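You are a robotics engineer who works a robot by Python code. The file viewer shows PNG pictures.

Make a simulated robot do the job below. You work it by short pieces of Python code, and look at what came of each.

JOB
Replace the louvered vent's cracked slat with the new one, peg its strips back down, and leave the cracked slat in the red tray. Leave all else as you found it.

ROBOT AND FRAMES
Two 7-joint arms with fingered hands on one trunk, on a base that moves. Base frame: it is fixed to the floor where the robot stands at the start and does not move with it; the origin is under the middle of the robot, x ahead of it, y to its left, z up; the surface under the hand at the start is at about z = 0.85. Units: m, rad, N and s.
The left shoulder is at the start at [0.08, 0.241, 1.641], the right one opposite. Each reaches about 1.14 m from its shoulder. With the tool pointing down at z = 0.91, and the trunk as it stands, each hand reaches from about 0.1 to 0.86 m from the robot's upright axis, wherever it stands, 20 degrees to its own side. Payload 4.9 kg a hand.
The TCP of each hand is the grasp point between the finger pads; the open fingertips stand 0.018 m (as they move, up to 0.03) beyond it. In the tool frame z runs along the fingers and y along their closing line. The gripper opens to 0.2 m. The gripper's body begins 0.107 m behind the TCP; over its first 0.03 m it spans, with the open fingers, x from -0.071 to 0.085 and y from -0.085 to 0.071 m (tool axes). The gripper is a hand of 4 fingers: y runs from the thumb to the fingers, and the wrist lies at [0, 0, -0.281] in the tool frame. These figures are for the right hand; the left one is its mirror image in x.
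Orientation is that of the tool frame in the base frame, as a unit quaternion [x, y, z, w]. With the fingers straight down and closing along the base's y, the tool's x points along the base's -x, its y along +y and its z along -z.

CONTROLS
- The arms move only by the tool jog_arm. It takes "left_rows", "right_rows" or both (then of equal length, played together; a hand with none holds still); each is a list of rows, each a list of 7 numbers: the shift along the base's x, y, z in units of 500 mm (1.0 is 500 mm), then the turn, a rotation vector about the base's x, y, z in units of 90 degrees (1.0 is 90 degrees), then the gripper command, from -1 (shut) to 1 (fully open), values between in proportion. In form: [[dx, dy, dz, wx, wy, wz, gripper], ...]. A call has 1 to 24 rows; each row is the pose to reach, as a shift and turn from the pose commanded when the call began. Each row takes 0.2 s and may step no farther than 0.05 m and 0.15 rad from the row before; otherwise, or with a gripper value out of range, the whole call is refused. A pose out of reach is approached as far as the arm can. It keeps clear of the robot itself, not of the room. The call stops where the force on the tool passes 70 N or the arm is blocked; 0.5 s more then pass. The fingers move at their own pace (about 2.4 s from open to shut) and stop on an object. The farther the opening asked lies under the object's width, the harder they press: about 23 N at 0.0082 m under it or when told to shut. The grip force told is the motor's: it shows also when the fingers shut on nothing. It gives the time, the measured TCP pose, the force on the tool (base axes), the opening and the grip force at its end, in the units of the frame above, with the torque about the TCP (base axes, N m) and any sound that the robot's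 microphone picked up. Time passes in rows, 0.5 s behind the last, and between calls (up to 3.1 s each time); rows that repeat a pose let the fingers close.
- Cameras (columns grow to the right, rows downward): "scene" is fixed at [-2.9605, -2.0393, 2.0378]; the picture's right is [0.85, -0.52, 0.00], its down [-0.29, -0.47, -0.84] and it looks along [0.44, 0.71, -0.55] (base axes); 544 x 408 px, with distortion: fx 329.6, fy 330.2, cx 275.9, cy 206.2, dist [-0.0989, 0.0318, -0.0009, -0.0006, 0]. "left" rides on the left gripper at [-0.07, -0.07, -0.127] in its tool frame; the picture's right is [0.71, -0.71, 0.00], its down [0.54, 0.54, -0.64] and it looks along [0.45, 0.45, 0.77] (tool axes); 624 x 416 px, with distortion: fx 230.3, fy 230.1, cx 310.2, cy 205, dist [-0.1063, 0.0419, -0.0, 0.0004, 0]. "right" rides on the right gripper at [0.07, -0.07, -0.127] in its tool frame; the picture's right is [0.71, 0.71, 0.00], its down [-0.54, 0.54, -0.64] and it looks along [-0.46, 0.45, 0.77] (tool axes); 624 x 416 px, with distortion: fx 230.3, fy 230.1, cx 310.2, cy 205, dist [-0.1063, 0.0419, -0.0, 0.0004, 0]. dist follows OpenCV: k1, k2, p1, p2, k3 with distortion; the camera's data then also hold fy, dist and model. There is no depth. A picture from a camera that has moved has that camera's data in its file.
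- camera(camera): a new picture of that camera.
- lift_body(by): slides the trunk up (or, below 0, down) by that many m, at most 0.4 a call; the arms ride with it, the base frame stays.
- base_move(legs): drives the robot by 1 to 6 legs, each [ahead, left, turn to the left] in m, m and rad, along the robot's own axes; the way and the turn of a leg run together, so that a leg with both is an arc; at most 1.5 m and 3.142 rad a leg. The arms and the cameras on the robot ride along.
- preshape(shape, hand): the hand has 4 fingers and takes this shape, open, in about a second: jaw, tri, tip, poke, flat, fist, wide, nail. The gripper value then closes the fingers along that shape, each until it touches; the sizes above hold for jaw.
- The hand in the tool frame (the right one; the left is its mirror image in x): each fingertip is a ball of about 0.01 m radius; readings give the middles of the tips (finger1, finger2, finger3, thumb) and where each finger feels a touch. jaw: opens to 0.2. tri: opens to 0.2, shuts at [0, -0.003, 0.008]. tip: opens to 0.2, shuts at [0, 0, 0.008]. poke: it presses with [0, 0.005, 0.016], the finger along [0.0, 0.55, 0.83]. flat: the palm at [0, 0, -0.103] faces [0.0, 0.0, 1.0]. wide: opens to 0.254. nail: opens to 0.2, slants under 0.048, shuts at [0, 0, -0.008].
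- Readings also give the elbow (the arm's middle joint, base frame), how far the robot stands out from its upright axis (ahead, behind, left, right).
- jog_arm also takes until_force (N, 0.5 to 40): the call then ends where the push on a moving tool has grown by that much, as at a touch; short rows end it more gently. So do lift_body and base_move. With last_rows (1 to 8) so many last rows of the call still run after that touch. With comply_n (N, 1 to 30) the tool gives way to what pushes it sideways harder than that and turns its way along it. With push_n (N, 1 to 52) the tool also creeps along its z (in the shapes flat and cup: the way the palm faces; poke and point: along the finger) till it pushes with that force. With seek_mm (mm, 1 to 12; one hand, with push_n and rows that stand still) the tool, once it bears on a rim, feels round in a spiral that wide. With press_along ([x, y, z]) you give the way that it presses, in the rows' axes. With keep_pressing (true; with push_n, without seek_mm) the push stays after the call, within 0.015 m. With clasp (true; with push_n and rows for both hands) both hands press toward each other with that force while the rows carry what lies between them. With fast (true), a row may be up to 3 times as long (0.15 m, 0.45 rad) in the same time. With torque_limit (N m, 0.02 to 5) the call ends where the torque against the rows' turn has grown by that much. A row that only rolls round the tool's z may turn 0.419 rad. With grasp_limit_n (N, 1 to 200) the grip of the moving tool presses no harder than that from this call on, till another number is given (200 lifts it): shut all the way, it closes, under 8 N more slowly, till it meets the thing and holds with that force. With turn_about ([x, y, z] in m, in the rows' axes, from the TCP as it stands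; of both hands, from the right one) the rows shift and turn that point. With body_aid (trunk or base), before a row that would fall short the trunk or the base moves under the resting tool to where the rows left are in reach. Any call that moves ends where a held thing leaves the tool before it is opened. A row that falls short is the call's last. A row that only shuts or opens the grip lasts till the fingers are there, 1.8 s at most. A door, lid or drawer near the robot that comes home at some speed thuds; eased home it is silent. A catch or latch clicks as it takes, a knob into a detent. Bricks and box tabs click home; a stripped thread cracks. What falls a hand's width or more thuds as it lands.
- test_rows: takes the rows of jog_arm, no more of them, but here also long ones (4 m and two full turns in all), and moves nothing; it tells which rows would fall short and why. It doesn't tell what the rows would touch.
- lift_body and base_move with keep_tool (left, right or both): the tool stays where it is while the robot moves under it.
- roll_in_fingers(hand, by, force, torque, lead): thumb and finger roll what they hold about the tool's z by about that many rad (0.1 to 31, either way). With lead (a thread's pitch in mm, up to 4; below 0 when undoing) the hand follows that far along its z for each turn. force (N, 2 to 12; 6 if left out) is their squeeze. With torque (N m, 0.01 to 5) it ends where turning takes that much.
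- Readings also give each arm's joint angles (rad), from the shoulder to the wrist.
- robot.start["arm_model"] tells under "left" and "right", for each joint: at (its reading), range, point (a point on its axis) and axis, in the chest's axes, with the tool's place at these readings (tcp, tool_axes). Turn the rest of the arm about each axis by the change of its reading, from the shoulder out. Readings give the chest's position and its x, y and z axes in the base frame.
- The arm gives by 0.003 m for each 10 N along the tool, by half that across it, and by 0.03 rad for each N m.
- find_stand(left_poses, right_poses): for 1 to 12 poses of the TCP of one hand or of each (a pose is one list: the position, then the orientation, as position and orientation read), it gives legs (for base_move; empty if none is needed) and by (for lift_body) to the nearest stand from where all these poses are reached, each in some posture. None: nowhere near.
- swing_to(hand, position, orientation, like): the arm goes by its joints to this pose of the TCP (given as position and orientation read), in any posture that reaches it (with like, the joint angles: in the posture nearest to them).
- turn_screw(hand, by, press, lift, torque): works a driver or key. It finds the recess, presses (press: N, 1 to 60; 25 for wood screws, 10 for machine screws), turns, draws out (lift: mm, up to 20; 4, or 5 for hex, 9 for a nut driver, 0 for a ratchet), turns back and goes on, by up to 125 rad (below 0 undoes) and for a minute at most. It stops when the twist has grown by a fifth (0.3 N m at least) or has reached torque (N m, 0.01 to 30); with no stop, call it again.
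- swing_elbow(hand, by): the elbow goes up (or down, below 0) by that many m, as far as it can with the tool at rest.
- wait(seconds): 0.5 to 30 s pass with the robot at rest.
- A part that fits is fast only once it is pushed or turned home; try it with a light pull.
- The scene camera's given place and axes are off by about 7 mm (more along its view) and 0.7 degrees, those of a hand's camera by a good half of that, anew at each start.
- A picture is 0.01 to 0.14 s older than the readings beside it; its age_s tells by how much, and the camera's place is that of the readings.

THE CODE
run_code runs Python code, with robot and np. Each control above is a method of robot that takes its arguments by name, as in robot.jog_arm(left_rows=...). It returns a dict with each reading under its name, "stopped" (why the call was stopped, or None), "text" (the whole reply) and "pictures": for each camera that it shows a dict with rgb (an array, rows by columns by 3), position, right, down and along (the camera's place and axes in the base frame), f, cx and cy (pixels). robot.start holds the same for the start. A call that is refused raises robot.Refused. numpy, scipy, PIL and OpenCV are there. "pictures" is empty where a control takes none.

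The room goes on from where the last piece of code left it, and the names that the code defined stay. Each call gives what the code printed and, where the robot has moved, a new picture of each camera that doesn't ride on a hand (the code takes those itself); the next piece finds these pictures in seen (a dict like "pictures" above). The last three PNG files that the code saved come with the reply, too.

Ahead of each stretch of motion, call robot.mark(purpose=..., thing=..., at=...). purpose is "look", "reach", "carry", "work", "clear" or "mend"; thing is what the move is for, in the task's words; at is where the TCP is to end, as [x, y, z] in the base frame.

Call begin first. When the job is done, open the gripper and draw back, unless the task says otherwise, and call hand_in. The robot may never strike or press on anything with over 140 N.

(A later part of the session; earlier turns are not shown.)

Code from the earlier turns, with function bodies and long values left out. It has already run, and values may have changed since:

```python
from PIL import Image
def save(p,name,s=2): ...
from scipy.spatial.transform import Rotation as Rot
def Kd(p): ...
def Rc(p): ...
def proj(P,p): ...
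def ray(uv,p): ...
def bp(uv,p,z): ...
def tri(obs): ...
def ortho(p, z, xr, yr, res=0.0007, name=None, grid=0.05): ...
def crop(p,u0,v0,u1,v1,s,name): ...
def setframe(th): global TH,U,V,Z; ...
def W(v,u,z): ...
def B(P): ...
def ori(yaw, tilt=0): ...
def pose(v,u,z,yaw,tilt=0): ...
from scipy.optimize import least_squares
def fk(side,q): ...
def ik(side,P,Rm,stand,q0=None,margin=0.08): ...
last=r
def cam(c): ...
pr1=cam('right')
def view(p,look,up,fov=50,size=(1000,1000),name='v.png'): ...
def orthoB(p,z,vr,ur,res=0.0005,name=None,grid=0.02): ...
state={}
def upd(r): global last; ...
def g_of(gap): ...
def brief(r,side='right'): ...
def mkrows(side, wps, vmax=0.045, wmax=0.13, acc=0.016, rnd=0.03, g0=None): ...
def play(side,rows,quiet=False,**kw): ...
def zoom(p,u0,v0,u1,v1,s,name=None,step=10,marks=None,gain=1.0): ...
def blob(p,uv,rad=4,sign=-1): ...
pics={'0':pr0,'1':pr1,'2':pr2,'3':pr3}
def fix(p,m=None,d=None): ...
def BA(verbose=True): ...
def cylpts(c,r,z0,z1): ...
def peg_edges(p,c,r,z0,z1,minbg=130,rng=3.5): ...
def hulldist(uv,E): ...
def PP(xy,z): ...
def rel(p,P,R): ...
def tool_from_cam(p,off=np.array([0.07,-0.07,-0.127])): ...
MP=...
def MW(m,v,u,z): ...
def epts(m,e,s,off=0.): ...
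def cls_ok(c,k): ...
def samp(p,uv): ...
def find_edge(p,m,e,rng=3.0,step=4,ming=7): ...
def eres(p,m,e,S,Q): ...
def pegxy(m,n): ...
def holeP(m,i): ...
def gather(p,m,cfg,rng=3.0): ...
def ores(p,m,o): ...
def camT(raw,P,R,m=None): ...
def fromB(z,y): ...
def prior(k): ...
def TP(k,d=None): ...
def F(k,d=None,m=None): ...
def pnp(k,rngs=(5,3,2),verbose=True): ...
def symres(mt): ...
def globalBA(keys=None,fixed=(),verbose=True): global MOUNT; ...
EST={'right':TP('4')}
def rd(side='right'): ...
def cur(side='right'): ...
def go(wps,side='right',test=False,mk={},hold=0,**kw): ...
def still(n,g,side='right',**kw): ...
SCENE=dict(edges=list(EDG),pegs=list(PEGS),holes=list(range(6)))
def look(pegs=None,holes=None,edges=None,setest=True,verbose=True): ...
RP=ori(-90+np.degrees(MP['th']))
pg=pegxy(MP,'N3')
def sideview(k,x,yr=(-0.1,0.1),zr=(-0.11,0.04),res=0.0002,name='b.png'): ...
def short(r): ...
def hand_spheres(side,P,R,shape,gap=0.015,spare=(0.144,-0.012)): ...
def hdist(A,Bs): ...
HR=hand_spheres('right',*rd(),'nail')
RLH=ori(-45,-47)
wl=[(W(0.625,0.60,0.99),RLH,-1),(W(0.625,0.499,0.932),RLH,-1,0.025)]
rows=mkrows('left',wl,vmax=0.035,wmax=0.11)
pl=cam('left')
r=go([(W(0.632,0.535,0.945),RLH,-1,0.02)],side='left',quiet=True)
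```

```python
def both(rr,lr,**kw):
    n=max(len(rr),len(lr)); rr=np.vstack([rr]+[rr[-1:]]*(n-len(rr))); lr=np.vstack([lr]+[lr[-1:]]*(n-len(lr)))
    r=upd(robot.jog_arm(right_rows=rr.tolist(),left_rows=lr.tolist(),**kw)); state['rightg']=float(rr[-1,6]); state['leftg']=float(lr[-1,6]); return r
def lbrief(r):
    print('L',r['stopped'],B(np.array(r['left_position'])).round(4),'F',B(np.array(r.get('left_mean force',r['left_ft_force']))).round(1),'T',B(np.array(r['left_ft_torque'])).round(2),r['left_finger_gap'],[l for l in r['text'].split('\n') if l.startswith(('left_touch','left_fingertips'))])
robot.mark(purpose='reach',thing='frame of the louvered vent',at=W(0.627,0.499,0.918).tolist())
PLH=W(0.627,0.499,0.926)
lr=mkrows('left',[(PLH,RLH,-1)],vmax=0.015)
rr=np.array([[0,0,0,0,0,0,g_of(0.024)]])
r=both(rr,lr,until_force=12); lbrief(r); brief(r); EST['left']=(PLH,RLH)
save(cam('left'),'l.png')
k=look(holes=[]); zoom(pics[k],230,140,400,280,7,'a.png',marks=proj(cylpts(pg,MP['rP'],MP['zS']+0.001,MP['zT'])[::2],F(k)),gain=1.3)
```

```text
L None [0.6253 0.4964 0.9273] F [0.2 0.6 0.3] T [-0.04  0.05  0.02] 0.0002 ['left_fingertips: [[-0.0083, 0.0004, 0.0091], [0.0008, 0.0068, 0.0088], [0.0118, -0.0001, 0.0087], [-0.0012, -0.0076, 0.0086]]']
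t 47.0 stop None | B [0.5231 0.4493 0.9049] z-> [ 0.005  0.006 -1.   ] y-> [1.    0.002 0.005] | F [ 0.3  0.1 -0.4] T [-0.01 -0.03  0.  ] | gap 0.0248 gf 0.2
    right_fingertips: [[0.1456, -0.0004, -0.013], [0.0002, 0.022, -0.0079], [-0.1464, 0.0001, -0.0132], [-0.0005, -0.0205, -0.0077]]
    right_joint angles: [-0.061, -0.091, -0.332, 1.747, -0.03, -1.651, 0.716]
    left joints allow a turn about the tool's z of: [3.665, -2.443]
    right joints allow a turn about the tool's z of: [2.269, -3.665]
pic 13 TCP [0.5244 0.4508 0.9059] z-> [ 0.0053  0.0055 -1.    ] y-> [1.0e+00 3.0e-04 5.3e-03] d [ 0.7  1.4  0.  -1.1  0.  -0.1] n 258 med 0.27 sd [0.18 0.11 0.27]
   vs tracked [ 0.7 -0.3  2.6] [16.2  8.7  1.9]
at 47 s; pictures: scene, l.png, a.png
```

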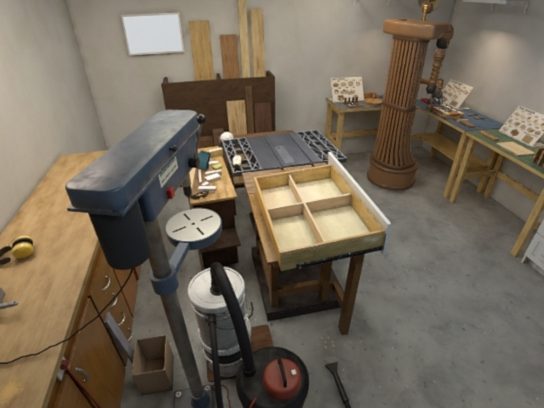

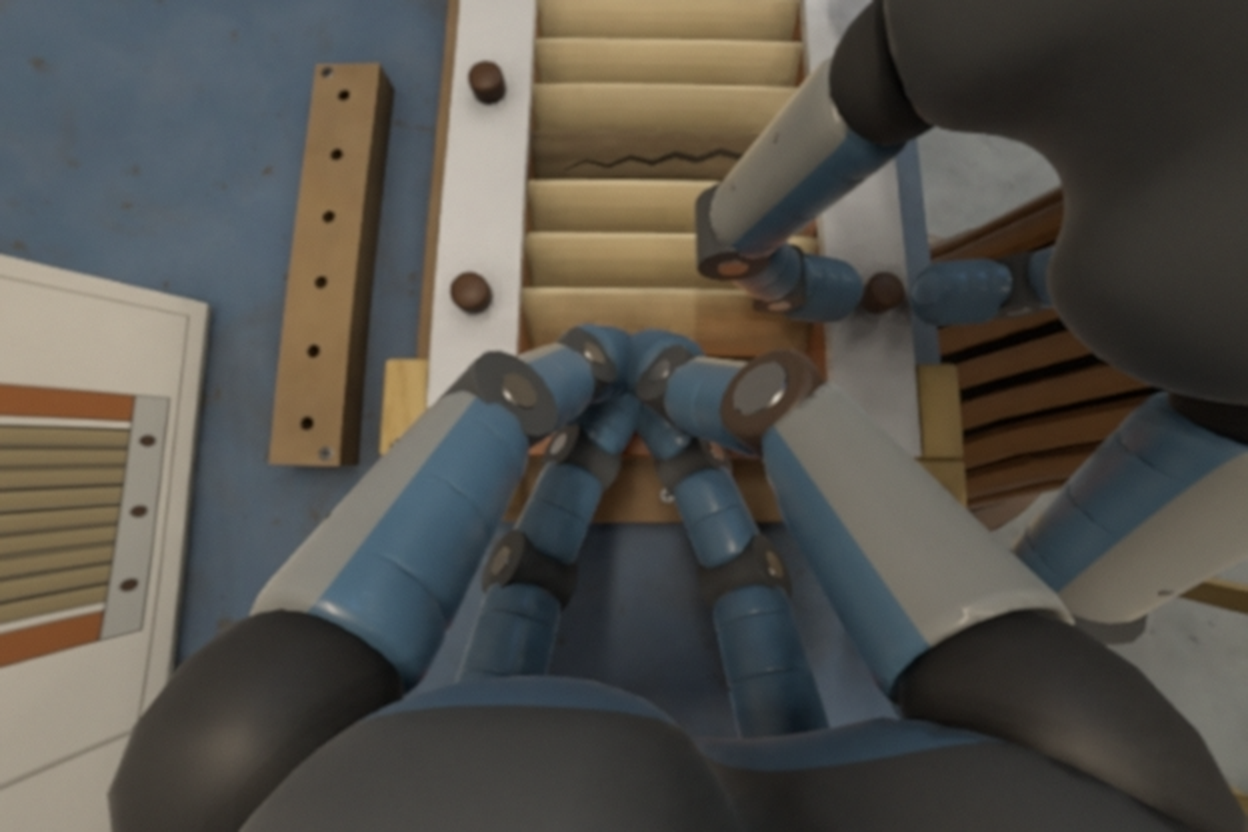

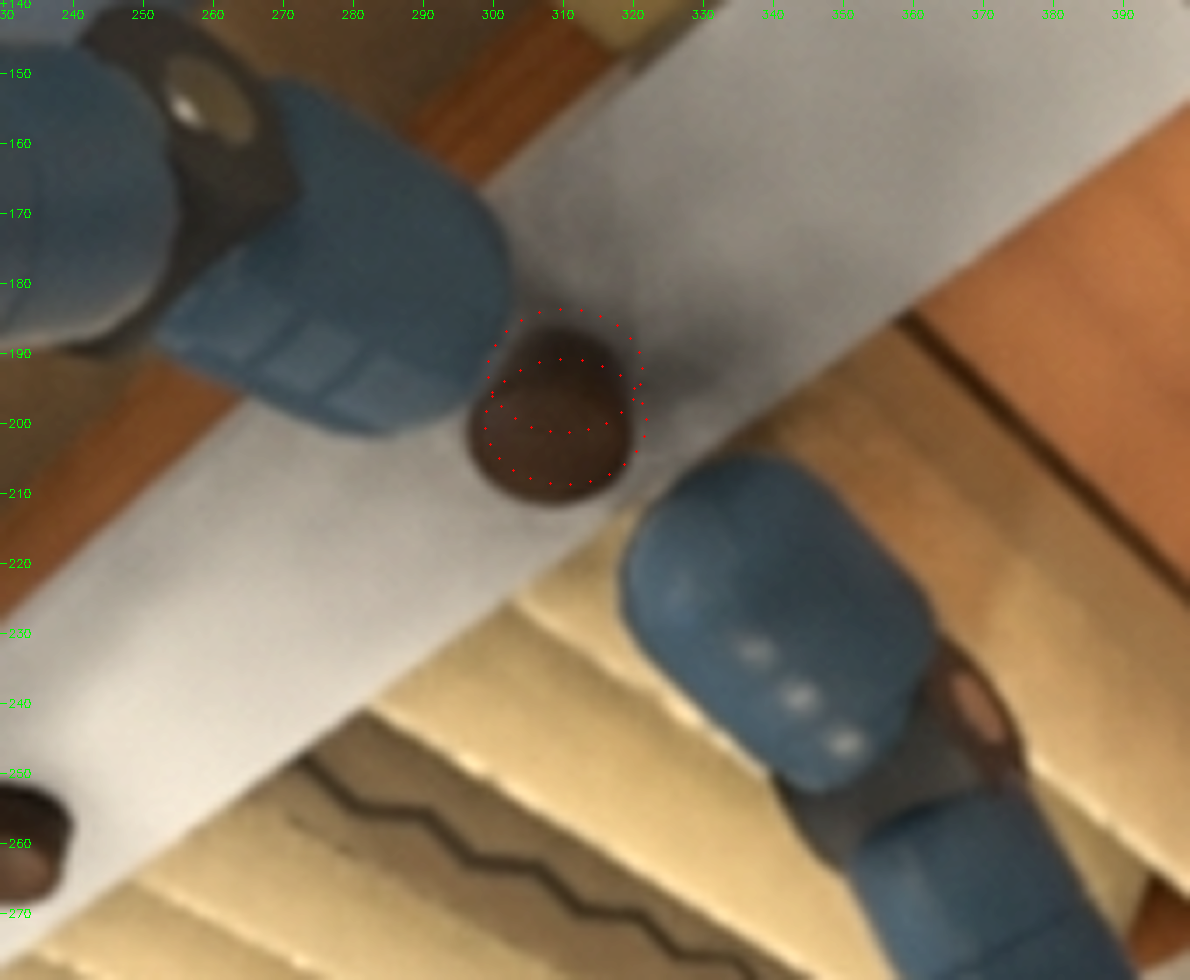

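```python
robot.mark(purpose='work',thing='frame of the louvered vent',at=W(0.627,0.499,0.91).tolist())
r=still(5,-1,side='left',quiet=True,push_n=20,press_along=[0,0,-1],keep_pressing=True); lbrief(r); print([l for l in r['text'].split('\n') if not l.startswith(('left_','right_'))])
k=look(pegs=['N1','N2','F1','F2','F3'],holes=[])
def fitpeg(k,xy,zb,free=(0,1,2),minbg=90):
    x=np.array([xy[0],xy[1],zb])
    for it in range(3):
        E=peg_edges(F(k),x[:2],MP['rP'],x[2]+0.001,x[2]+0.009,minbg=minbg,rng=4)
        def f(d):
            y=x.copy(); y[list(free)]+=d; return np.r_[hulldist(proj(cylpts(y[:2],MP['rP'],y[2]+0.001,y[2]+0.009),F(k)),E),d/0.01]
        s=least_squares(f,np.zeros(len(free)),x_scale=1e-3,loss='soft_l1',f_scale=0.4); x[list(free)]+=s.x
    return x,len(E)
x,n=fitpeg(k,pg,0.903); print(B(x),n)
zoom(pics[k],230,140,400,280,7,'a.png',marks=proj(cylpts(x[:2],MP['rP'],x[2]+0.001,x[2]+0.009)[::2],F(k)),gain=1.3); save(pics[k],'r.png')
```

```text
L None [0.626  0.4969 0.9142] F [-1.1 -0.3  9.2] T [-0.04  0.29  0.04] 0.0002 ['left_fingertips: [[-0.0077, 0.0002, 0.0095], [0.0017, 0.007, 0.0074], [0.0108, -0.0019, 0.0078], [0.0, -0.0076, 0.0087]]']
['t: 48.3', "left joints allow a turn about the tool's z of: [3.491, -2.443]", 'trunk travel left (down, up): [-0.659, 0.181]', 'robot x, y, heading: [0.172, 0.3293, 0.009]', 'stands out: [0.694, 0.3, 0.33, 0.324]', 'chest position: [0.1741, 0.3279, 1.6421]', 'chest axes: [[1.0, 0.0042, -0.0015], [-0.0042, 1.0, -0.0001], [0.0015, 0.0001, 1.0]]']
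pic 14 TCP [0.5237 0.4507 0.9059] z-> [ 0.0056  0.0055 -1.    ] y-> [ 1.0e+00 -1.0e-04  5.6e-03] d [ 0.2  1.7 -0.3 -0.5  0.2 -0.3] n 258 med 0.23 sd [0.17 0.09 0.24]
   vs tracked [-0.6 -0.1 -0. ] [ 0.  -0.3 -0.3]
[0.52271945 0.4505012  0.90412947] 13
at 48 s; pictures: scene, a.png, r.png
```

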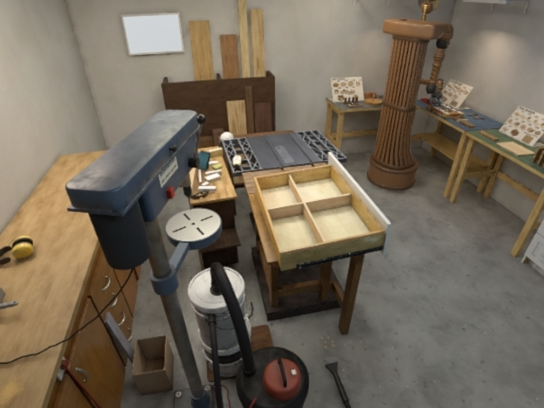

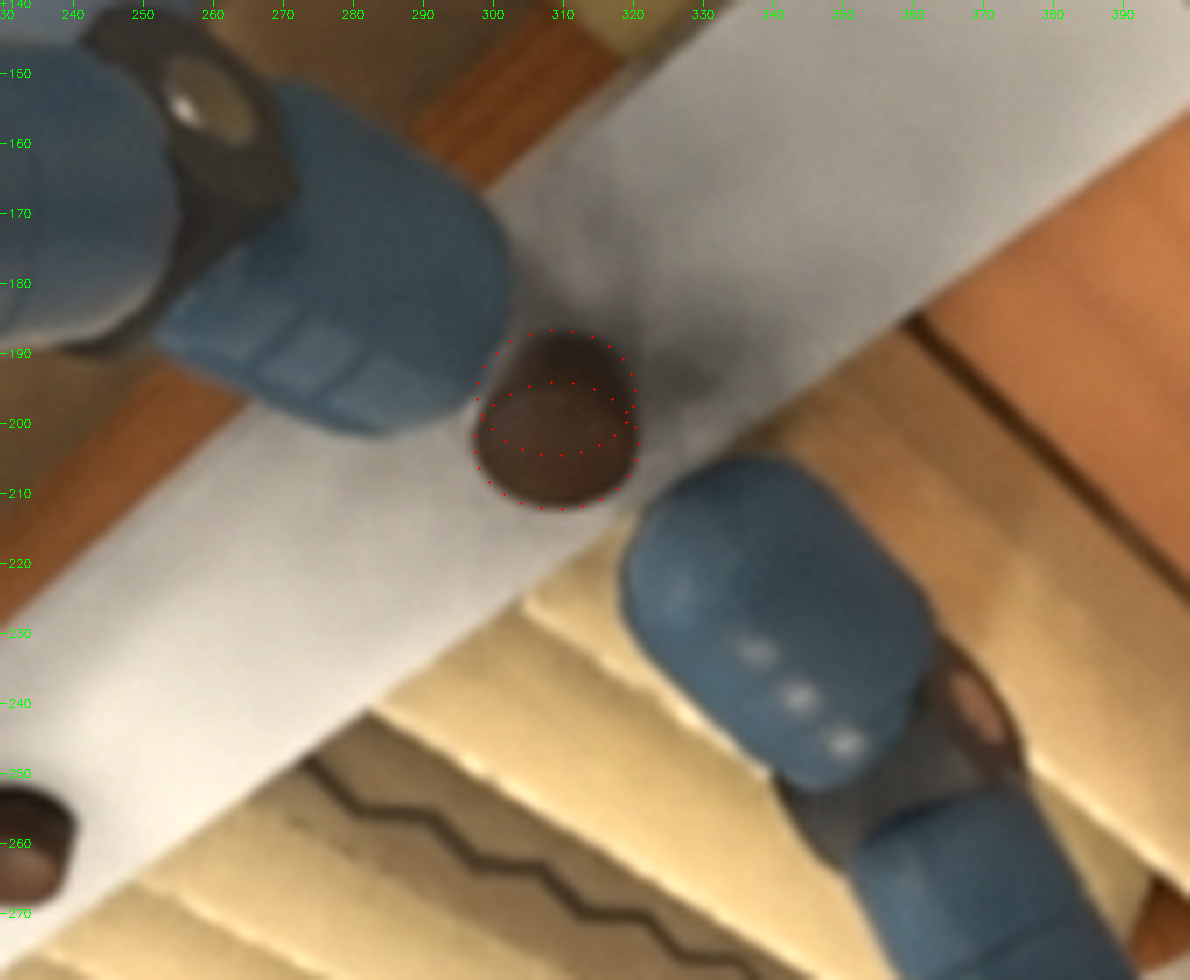

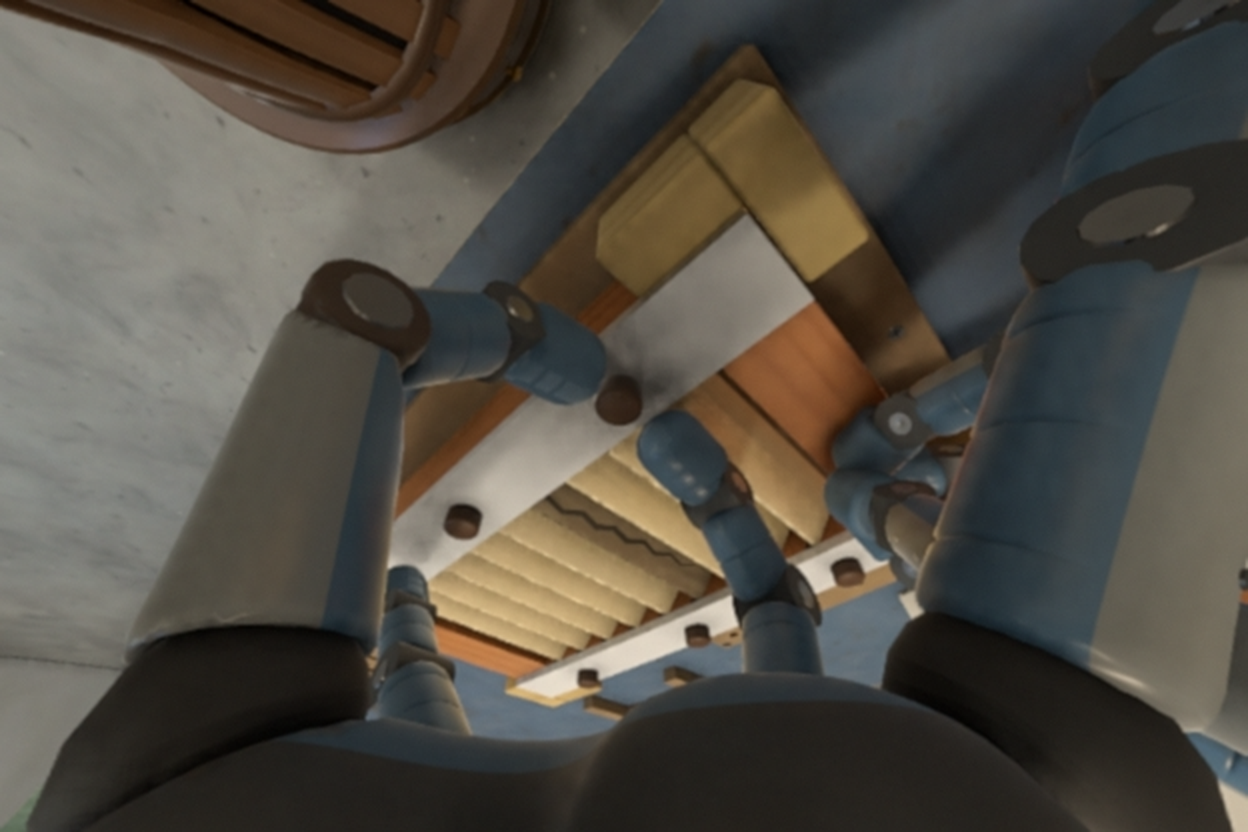

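```python
robot.mark(purpose='work',thing='peg of the near strip',at=PP(pg,0.945).tolist())
Pg=W(0.5232,0.4506,0.9022)
go([(Pg,RP,g_of(0.024),0.004)],quiet=True)
r=still(2,-1,quiet=True); short(r); lbrief(r)
r=go([(Pg+Z*0.009,RP,-1,0.004)],quiet=True,mk=dict(acc=0.003)); short(r); lbrief(r)
k=look(pegs=['N1','N2','F1','F2','F3'],holes=[],setest=False)
zoom(pics[k],230,140,400,280,7,'a.png',gain=1.3)
```

```text
t 50.3 None z 0.9025 F [-0.3  0.2  0.1] T [-0.15 -0.01  0.02] gap 0.0114 23.1 ['right_fingertips: [[0.1362, -0.0007, -0.005], [0.0001, 0.0153, -0.01], [-0.1367, -0.0006, -0.0062], [-0.0002, -0.0136, -0.0092]]', 'right_touch: [-, [-0.0007, 0.0079, -0.0089], [-0.1369, 0.0003, 0.0026], [-0.002, -0.0073, -0.0091]]']
L None [0.6261 0.4969 0.9142] F [-2.9 -1.7 20.5] T [-0.04  0.25  0.01] 0.0002 ['left_fingertips: [[-0.0077, 0.0002, 0.0095], [0.0017, 0.007, 0.0074], [0.0108, -0.0019, 0.0078], [0.0, -0.0076, 0.0087]]']
t 51.6 None z 0.9111 F [-0.2 -1.   2.2] T [-0.21  0.    0.01] gap 0.011 23.5 ['right_fingertips: [[0.1166, 0.0005, 0.0063], [0.0001, 0.0153, -0.01], [-0.1203, -0.0001, 0.0039], [-0.0002, -0.0136, -0.0092]]', 'right_touch: [-, [-0.0006, 0.0085, -0.0087], [-0.1197, 0.0007, 0.012], [-0.0006, -0.0078, -0.0088]]', 'heard: pop']
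L None [0.6261 0.4969 0.9142] F [-3.  -2.  19.6] T [-0.02  0.26  0.02] 0.0002 ['left_fingertips: [[-0.0077, 0.0002, 0.0095], [0.0017, 0.007, 0.0074], [0.0108, -0.0019, 0.0078], [0.0, -0.0076, 0.0087]]']
pic 15 TCP [0.5233 0.4509 0.9117] z-> [-0.0042 -0.0028 -1.    ] y-> [ 1.     -0.0014 -0.0042] d [ 0.7  1.1 -0.2  0.4  0.7  0.5] n 247 med 0.25 sd [0.18 0.12 0.29]
   vs tracked [0.1 0.3 0.5] [-2.8  4.2  1.5]
at 52 s; pictures: scene, a.png
```

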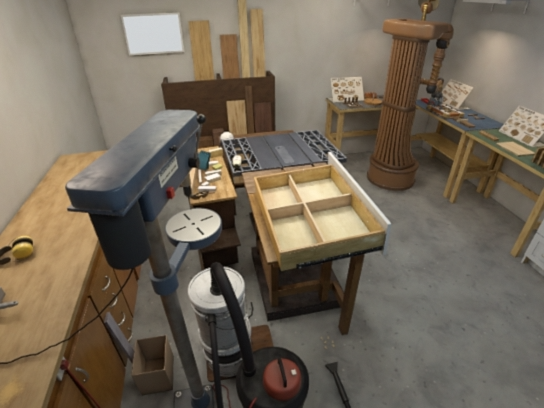

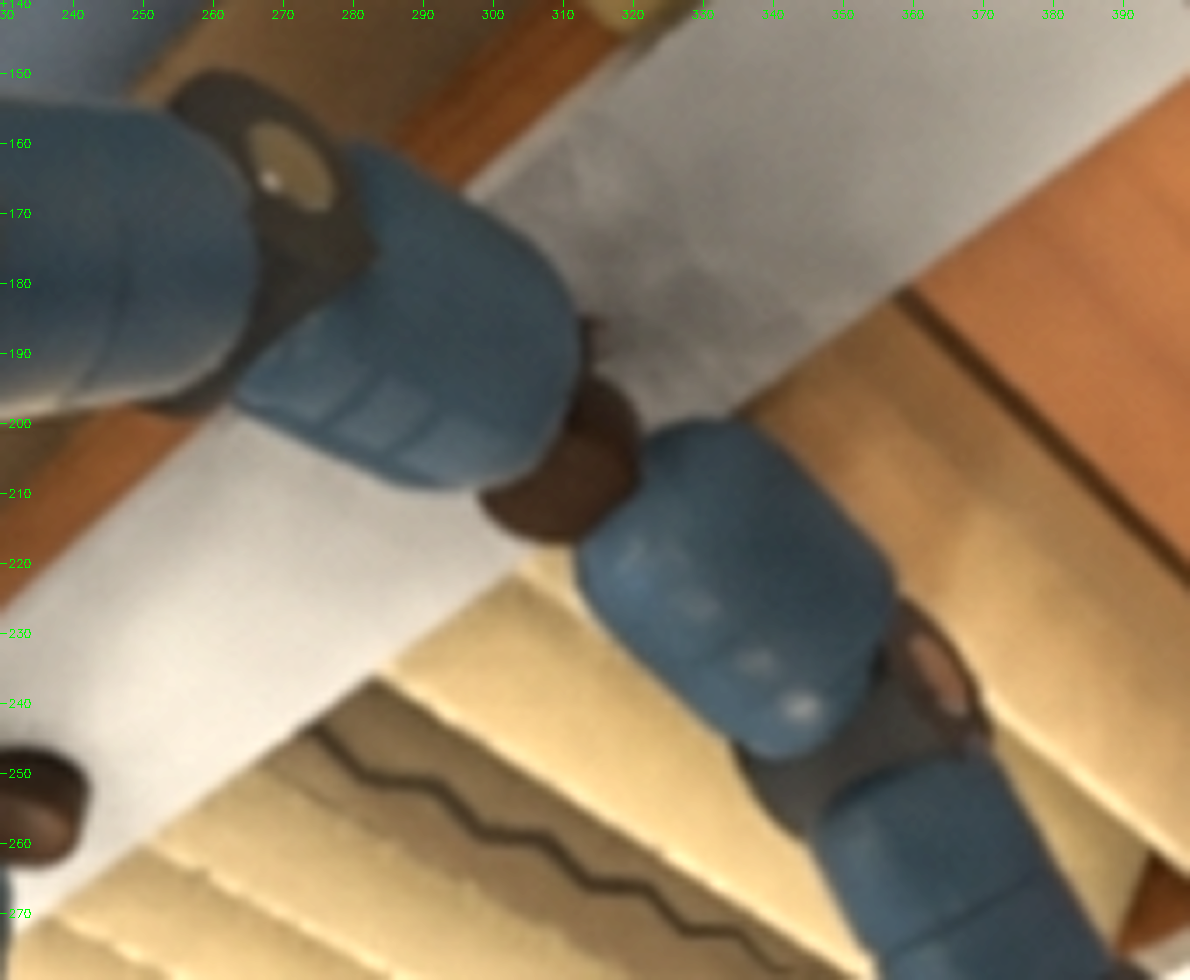

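```python
RB=ori(-105)
h=holeP(MP,0)
robot.mark(purpose='carry',thing='peg to the peg block',at=(h+Z*0.004).tolist())
wp=[(Pg+Z*0.05,RP,-1,0.02),(W(0.60,0.37,0.965),ori(-95),-1),(W(0.75,0.325,0.96),RB,-1),(h+Z*0.04,RB,-1,0.025)]
def pathcheck(wp,shape='nail',gap=0.015,**mk):
    rows=mkrows('right',wp,**mk); P0,R0=cur(); HL=hand_spheres('left',*rd('left'),'jaw',0.0); out=[]
    for rw in rows:
        out.append(hdist(hand_spheres('right',P0+rw[:3]*0.5,Rot.from_rotvec(rw[3:6]*np.pi/2)*R0,shape,gap),HL)[0])
    print('hand clearance',np.round(out,3))
pathcheck(wp); go(wp,test=True)
r=go(wp,grasp_limit_n=7); lbrief(r)
SCENE['pegs'].remove('N3')
k=look(); save(pics[k],'r.png'); zoom(pics[k],250,140,380,250,9,'a.png',gain=1.3,marks=proj(np.array([holeP(MP,i) for i in range(6)]),F(k))); save(cam('left'),'l.png')
```

```text
hand clearance [ 0.027  0.025  0.016  0.008 -0.018  0.004 -0.008  0.039  0.076  0.093
  0.102  0.106  0.106]
13 rows every row is in reach
t 55.2 stop None | B [0.7815 0.3222 0.9078] z-> [ 0.003  0.    -1.   ] y-> [ 0.967 -0.255  0.003] | F [ 1.  -0.3  0.6] T [-0.   -0.02  0.03] | gap 0.0111 gf 6.9
    right_fingertips: [[0.1154, 0.0006, 0.0081], [0.0002, 0.0165, -0.0078], [-0.115, 0.0002, 0.0064], [-0.0002, -0.0141, -0.0078]]
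    right_touch: [-, [-0.0014, 0.008, -0.008], -, [-0.0019, -0.0074, -0.0074]]
    right_joint angles: [0.131, 0.304, -0.106, 1.279, 0.03, -1.58, 0.557]
    right joints allow a turn about the tool's z of: [2.618, -4.363]
L None [0.6282 0.4975 0.9143] F [-1.7  0.1 19.1] T [ 0.01  0.22 -0.01] 0.0002 ['left_fingertips: [[-0.0077, 0.0002, 0.0095], [0.0006, 0.0056, 0.0088], [0.0106, -0.0031, 0.0078], [0.0, -0.0076, 0.0087]]']
pic 16 TCP [0.7808 0.3222 0.9082] z-> [ 0.0041 -0.0014 -1.    ] y-> [ 0.9668 -0.2556  0.0043] d [-0.6  0.7 -0.1 -1.9 -2.5 -0.9] n 159 med 0.22 sd [0.09 0.12 0.16]
   vs tracked [-1.2  2.1  0. ] [-1.4 -4.1  3.3]
at 57 s; pictures: scene, r.png, a.png, l.png
```

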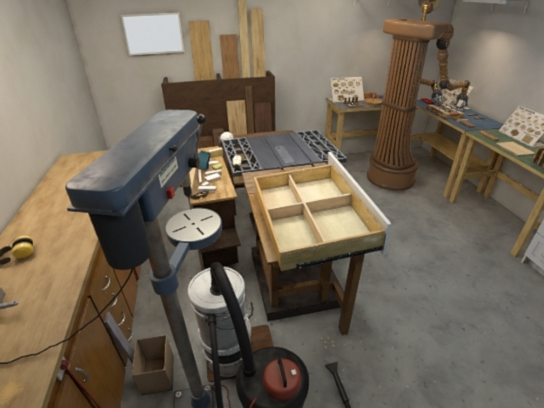

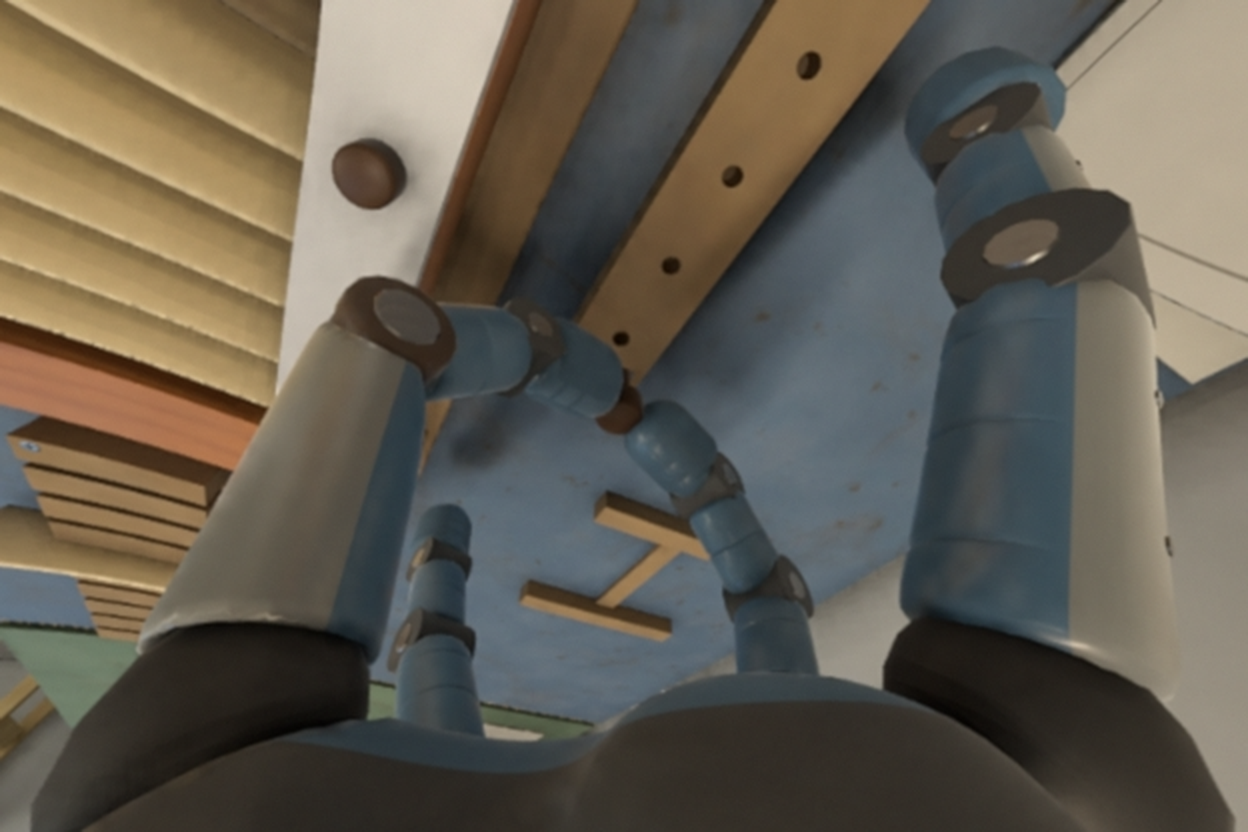

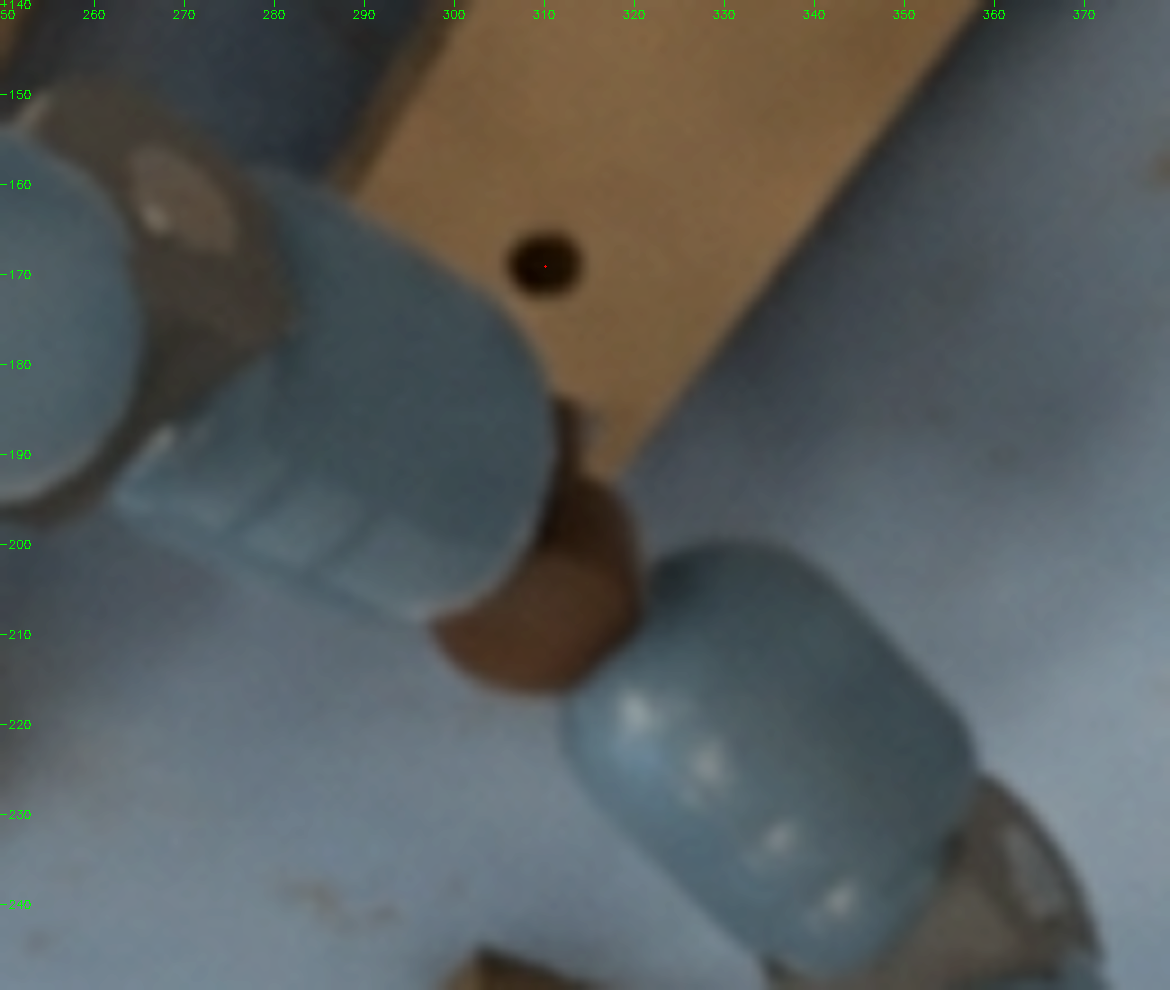

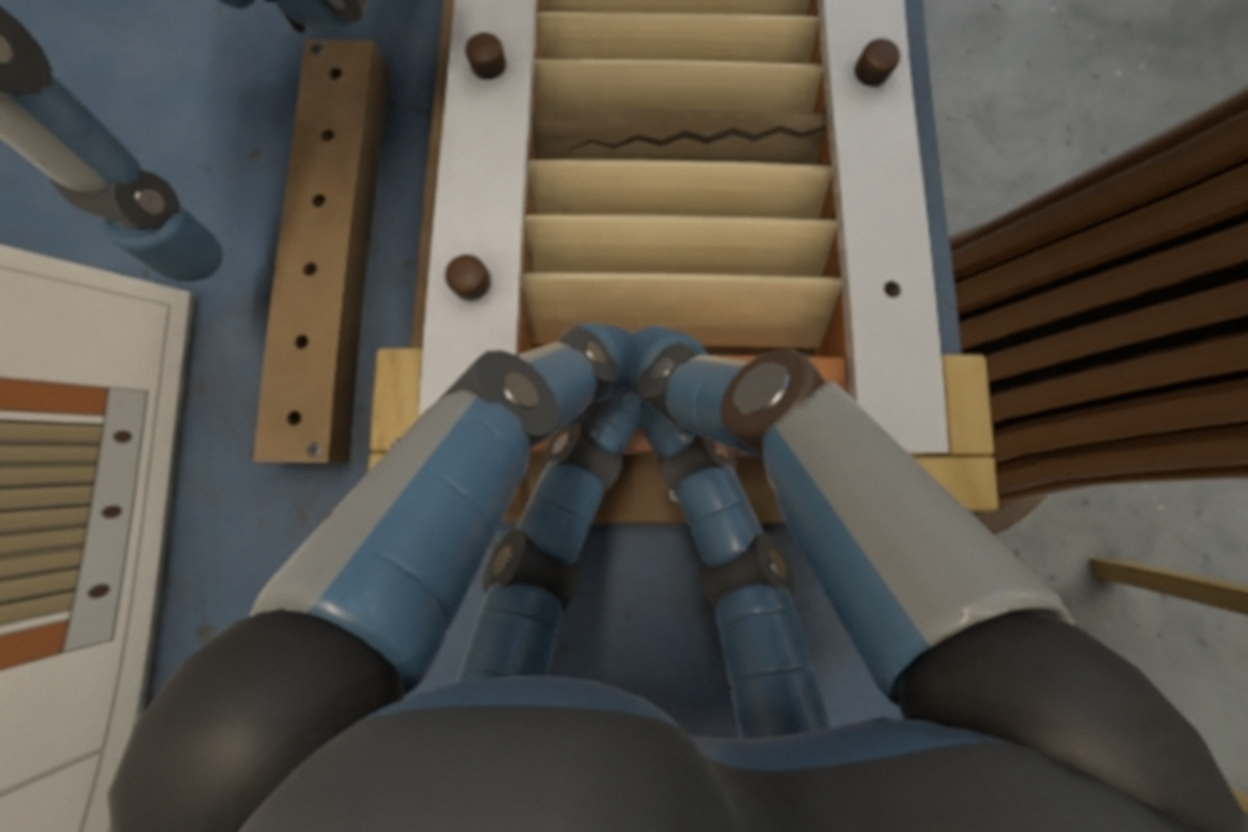

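```python
off=RB.apply([-0.0005,0.0003,0]); T=h-off
r=go([(PP(T,0.889),RB,-1,0.012),(PP(T,0.871),RB,-1,0.005)],until_force=4,mk=dict(rnd=0.004,acc=0.006))
k=look(setest=False); zoom(pics[k],250,140,380,250,9,'a.png',gain=1.3,marks=proj(np.array([holeP(MP,i) for i in range(6)]),F(k)))
```

```text
t 61.3 stop stopped in row 6 (right hand): the force on the tool changed by as much as was asked; the commanded pose now lies on the row's line, as far along as the tool got | B [0.7832 0.3197 0.883 ] z-> [ 0.001 -0.001 -1.   ] y-> [ 0.965 -0.264  0.002] | F [-0.  -0.2 -0.2] T [-0.01  0.03  0.02] | gap 0.0122 gf 7.0
    right_fingertips: [[0.1154, 0.0006, 0.0081], [-0.0012, 0.0162, -0.008], [-0.115, 0.0002, 0.0064], [0.0, -0.0149, -0.0088]]
    right_touch: [-, [-0.0016, 0.008, -0.0081], -, [-0.0028, -0.0075, -0.0088]]
    right_joint angles: [0.129, 0.316, -0.101, 1.203, 0.031, -1.515, 0.56]
    right joints allow a turn about the tool's z of: [2.618, -4.189]
    stopped in row 6 (right hand): the force on the tool changed by as much as was asked; the commanded pose now lies on the row's line, as far along as the tool got
pic 17 TCP [0.7824 0.32   0.8831] z-> [ 0.0026 -0.0019 -1.    ] y-> [ 0.9641 -0.2654  0.003 ] d [-0.3  0.9 -0.4 -1.9 -2.7 -2.2] n 130 med 0.29 sd [0.12 0.11 0.16]
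   vs tracked [-0.8  0.2  0.1] [-0.6 -1.1 -1.6]
at 61 s; pictures: scene, a.png
```

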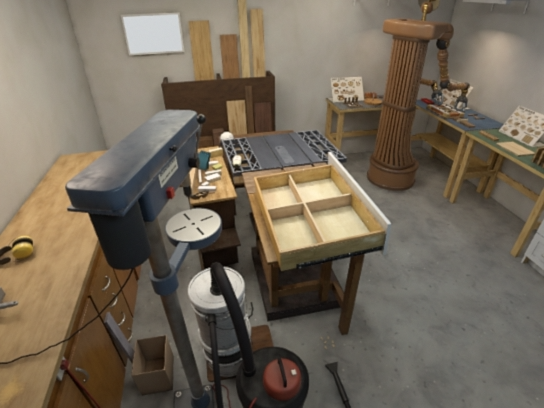

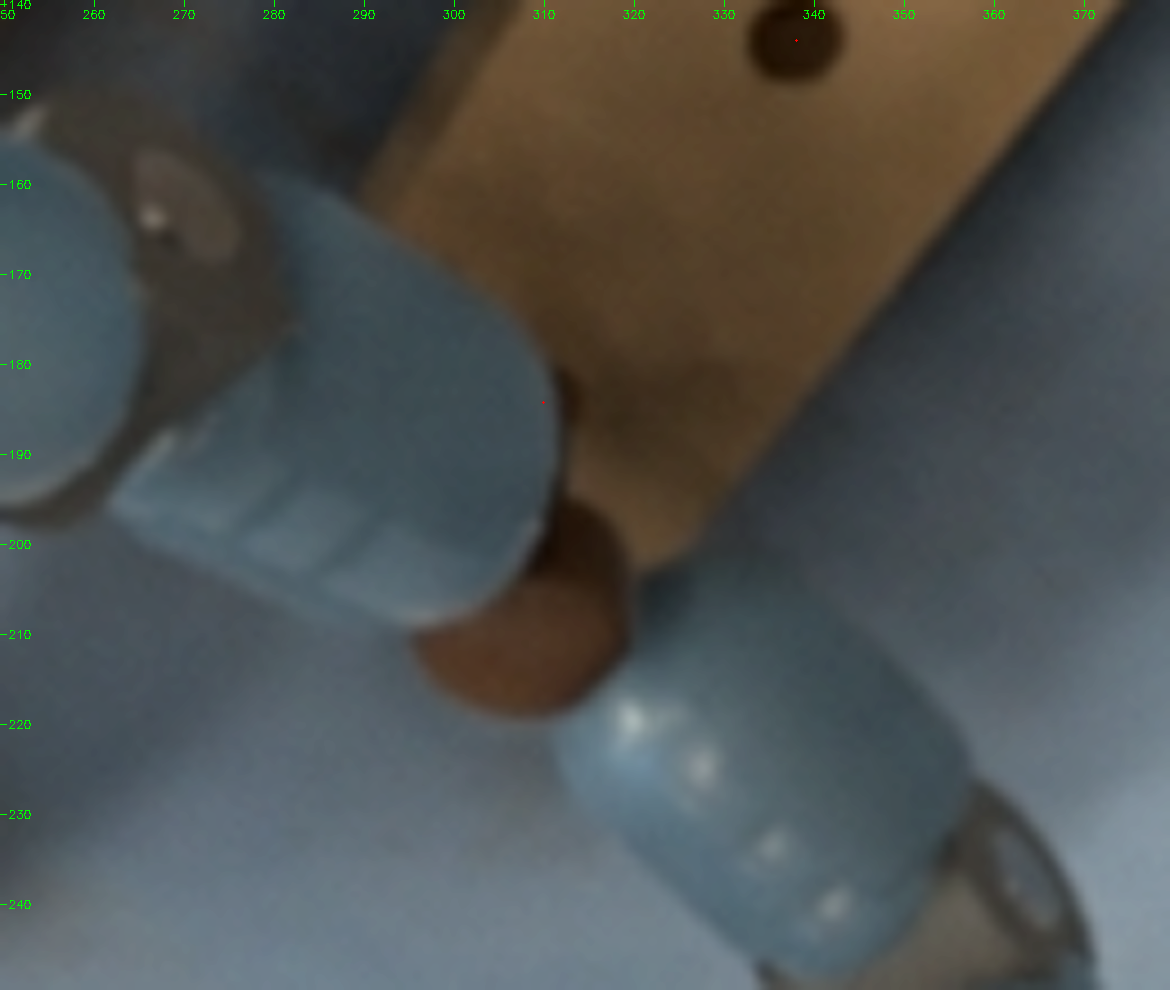

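```python
def gz(k,u0,v0,u1,v1,s,gam=0.6,marks=None,step=5):
    p=dict(pics[k]) if isinstance(k,str) else dict(k); p['rgb']=(255*(p['rgb']/255.)**gam).astype(np.uint8); return zoom(p,u0,v0,u1,v1,s,None,step,marks)
Image.fromarray(np.hstack([gz(k_,288,174,330,226,12) for k_ in ('15','16','17')])).save('a.png')
Image.fromarray(np.hstack([gz('4',288,168,330,214,11),gz('14',288,176,330,222,11),gz('4',210,234,252,280,11)])).save('b.png')
```

```text
at 61 s; pictures: a.png, b.png
```

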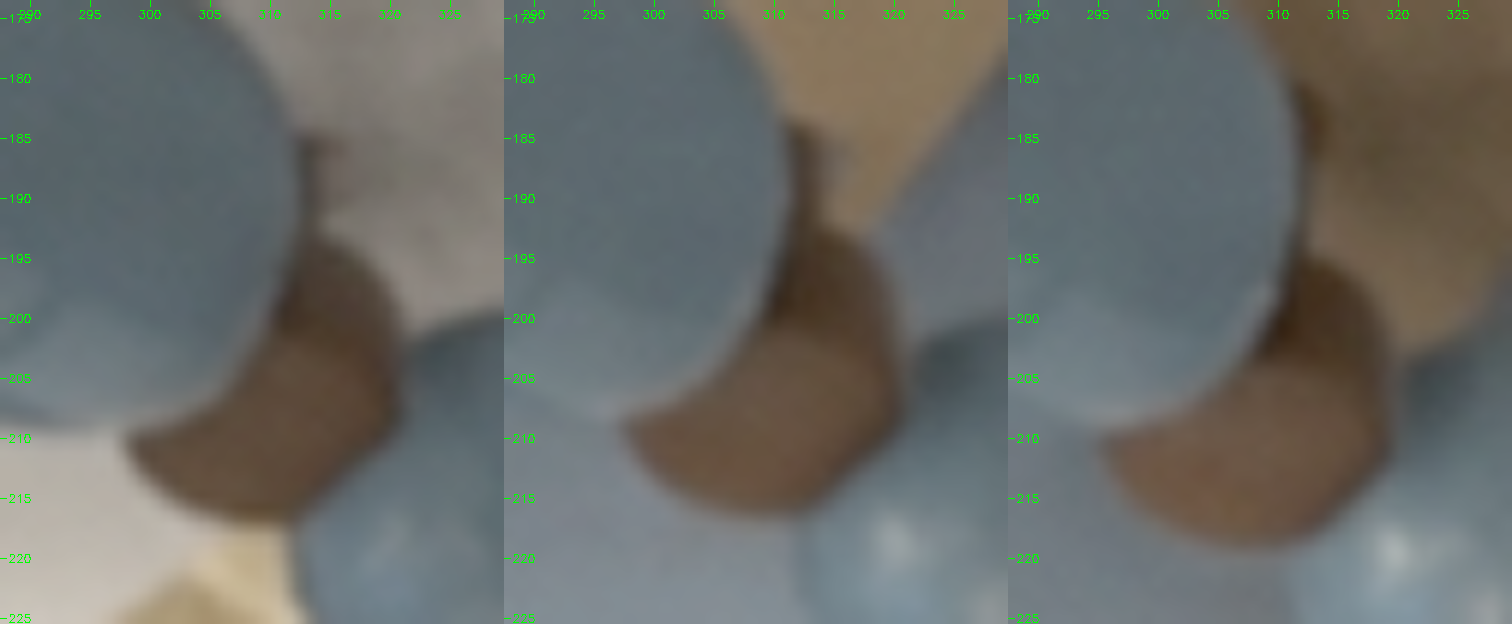

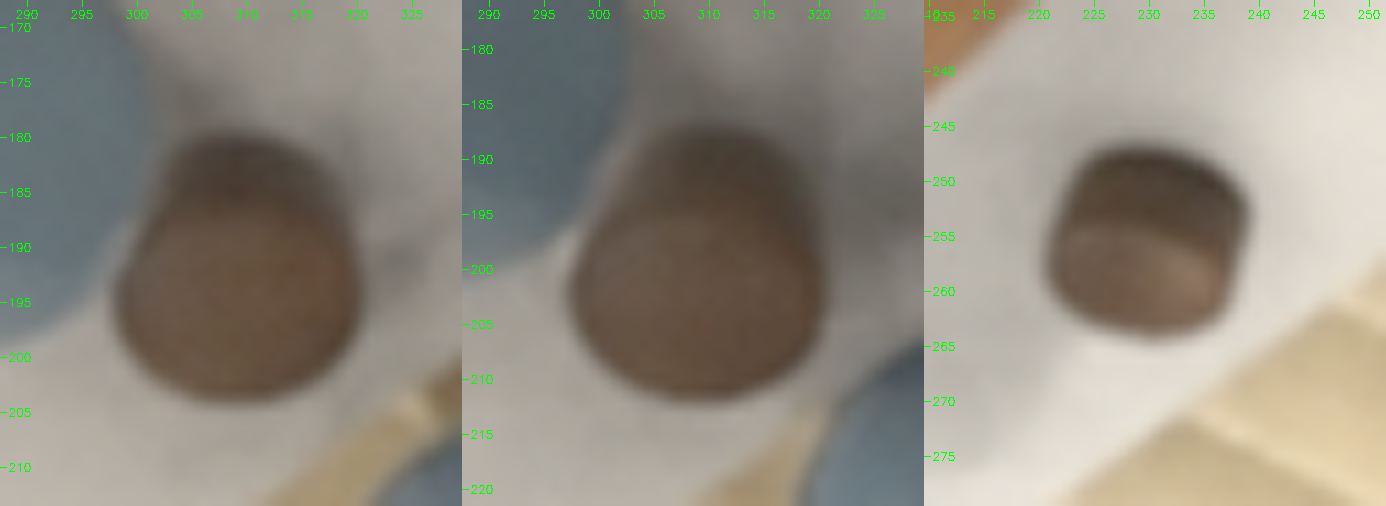

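```python
pl=cam('left'); Image.fromarray(gz(pl,135,5,200,60,16,0.6)).save('a.png')
c=camT(pr1,np.zeros(3),Rot.identity())
for z in (-0.0107,-0.0017,0.012,0.015,0.018): print(z,proj([0,0,z],c).round(2),(proj([0.001,0,z],c)-proj([0,0,z],c)).round(2),(proj([0,0.001,z],c)-proj([0,0,z],c)).round(2))
print(B(pl['position']),B(F('17')['position']))
```

```text
-0.0107 [310.35 207.62] [ 1.12 -0.85] [1.11 0.84]
-0.0017 [310.33 198.83] [ 1.07 -0.84] [1.06 0.83]
0.012 [310.29 186.87] [ 1.   -0.81] [0.99 0.81]
0.015 [310.28 184.46] [ 0.98 -0.81] [0.98 0.8 ]
0.018 [310.28 182.12] [ 0.97 -0.8 ] [0.96 0.8 ]
[0.62803483 0.52384897 1.0722    ] [0.73476686 0.40293518 1.00460043]
at 63 s; pictures: a.png
```

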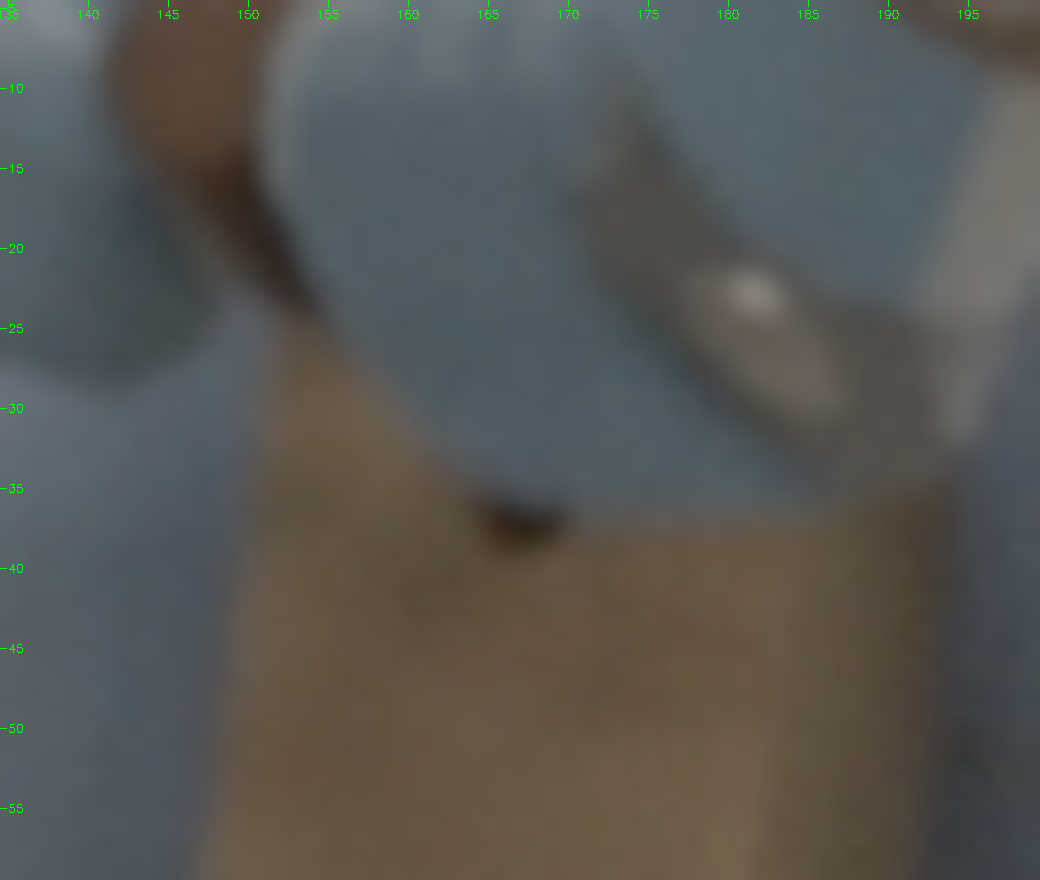

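```python
def avgcam(c='right',n=8):
    ps=[cam(c) for i in range(n)]; p=dict(ps[0]); A=np.array([q['rgb'] for q in ps],float); A/=A.mean((1,2),keepdims=True)/A.mean((0,1,2),keepdims=True); p['f32']=A.mean(0); p['rgb']=np.clip(A.mean(0),0,255).round().astype(np.uint8); return p
pa=avgcam()
def enh(p,u0,v0,u1,v1,s,lo=None,hi=None,marks=None):
    q=dict(p); a=p.get('f32',p['rgb'].astype(float)); sub=a[v0:v1,u0:u1]; lo=np.percentile(sub,0.5) if lo is None else lo; hi=np.percentile(sub,97) if hi is None else hi
    q['rgb']=(255*np.clip((a-lo)/(hi-lo),0,1)**0.7).astype(np.uint8); return zoom(q,u0,v0,u1,v1,s,None,5,marks)
Image.fromarray(np.hstack([enh(pa,300,174,324,202,26),enh(pics['16'],300,174,324,202,26)])).save('a.png')
print(pa['f32'][178:196,309:317,0].round().astype(int)); print(pa['f32'][178:196,309:317,2].round().astype(int))
r=upd(robot.wait(seconds=0.5)); short(r)
```

```text
[[51 48 49 49 48 49 49 50]
 [52 48 46 47 48 48 48 48]
 [52 49 40 40 45 47 47 46]
 [51 50 36 30 38 44 46 45]
 [50 51 38 27 32 40 43 43]
 [49 51 40 29 30 37 42 42]
 [50 51 43 31 31 36 41 42]
 [48 50 44 31 30 37 40 41]
 [48 50 44 30 32 39 42 41]
 [47 49 43 29 34 44 46 44]
 [47 48 44 30 37 49 51 49]
 [47 49 45 31 39 54 56 54]
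 [46 48 45 32 42 57 59 57]
 [45 47 45 33 45 60 63 61]
 [44 45 40 32 48 64 67 65]
 [43 43 33 30 49 65 69 67]
 [43 41 29 28 43 58 65 67]
 [42 36 25 24 32 42 52 60]]
[[42 31 25 23 22 23 23 23]
 [49 36 26 23 22 22 22 22]
 [55 43 25 18 20 21 22 22]
 [58 51 27 12 14 19 21 20]
 [60 55 32 11  9 15 19 19]
 [61 57 37 15  8 12 17 19]
 [61 58 42 19 10 12 16 19]
 [61 59 45 21 12 14 15 17]
 [61 59 47 24 16 17 18 18]
 [62 60 48 25 20 23 23 21]
 [61 60 49 26 23 29 26 23]
 [62 60 50 27 25 32 29 27]
 [61 59 50 27 26 33 31 29]
 [59 57 48 27 28 35 34 32]
 [57 54 41 23 30 38 37 34]
 [56 50 31 19 29 38 38 35]
 [54 46 26 15 22 31 35 36]
 [52 39 19  9 11 17 25 31]]
t 67.0 None z 0.8831 F [-0.2  0.2  0.1] T [-0.01  0.01  0.02] gap 0.0114 6.6 ['right_fingertips: [[0.1154, 0.0006, 0.0081], [0.0007, 0.0153, -0.0077], [-0.115, 0.0002, 0.0064], [0.0, -0.0149, -0.0088]]', 'right_touch: [-, [-0.0011, 0.0082, -0.0081], -, [-0.0021, -0.0077, -0.0094]]']
at 67 s; pictures: scene, a.png
```

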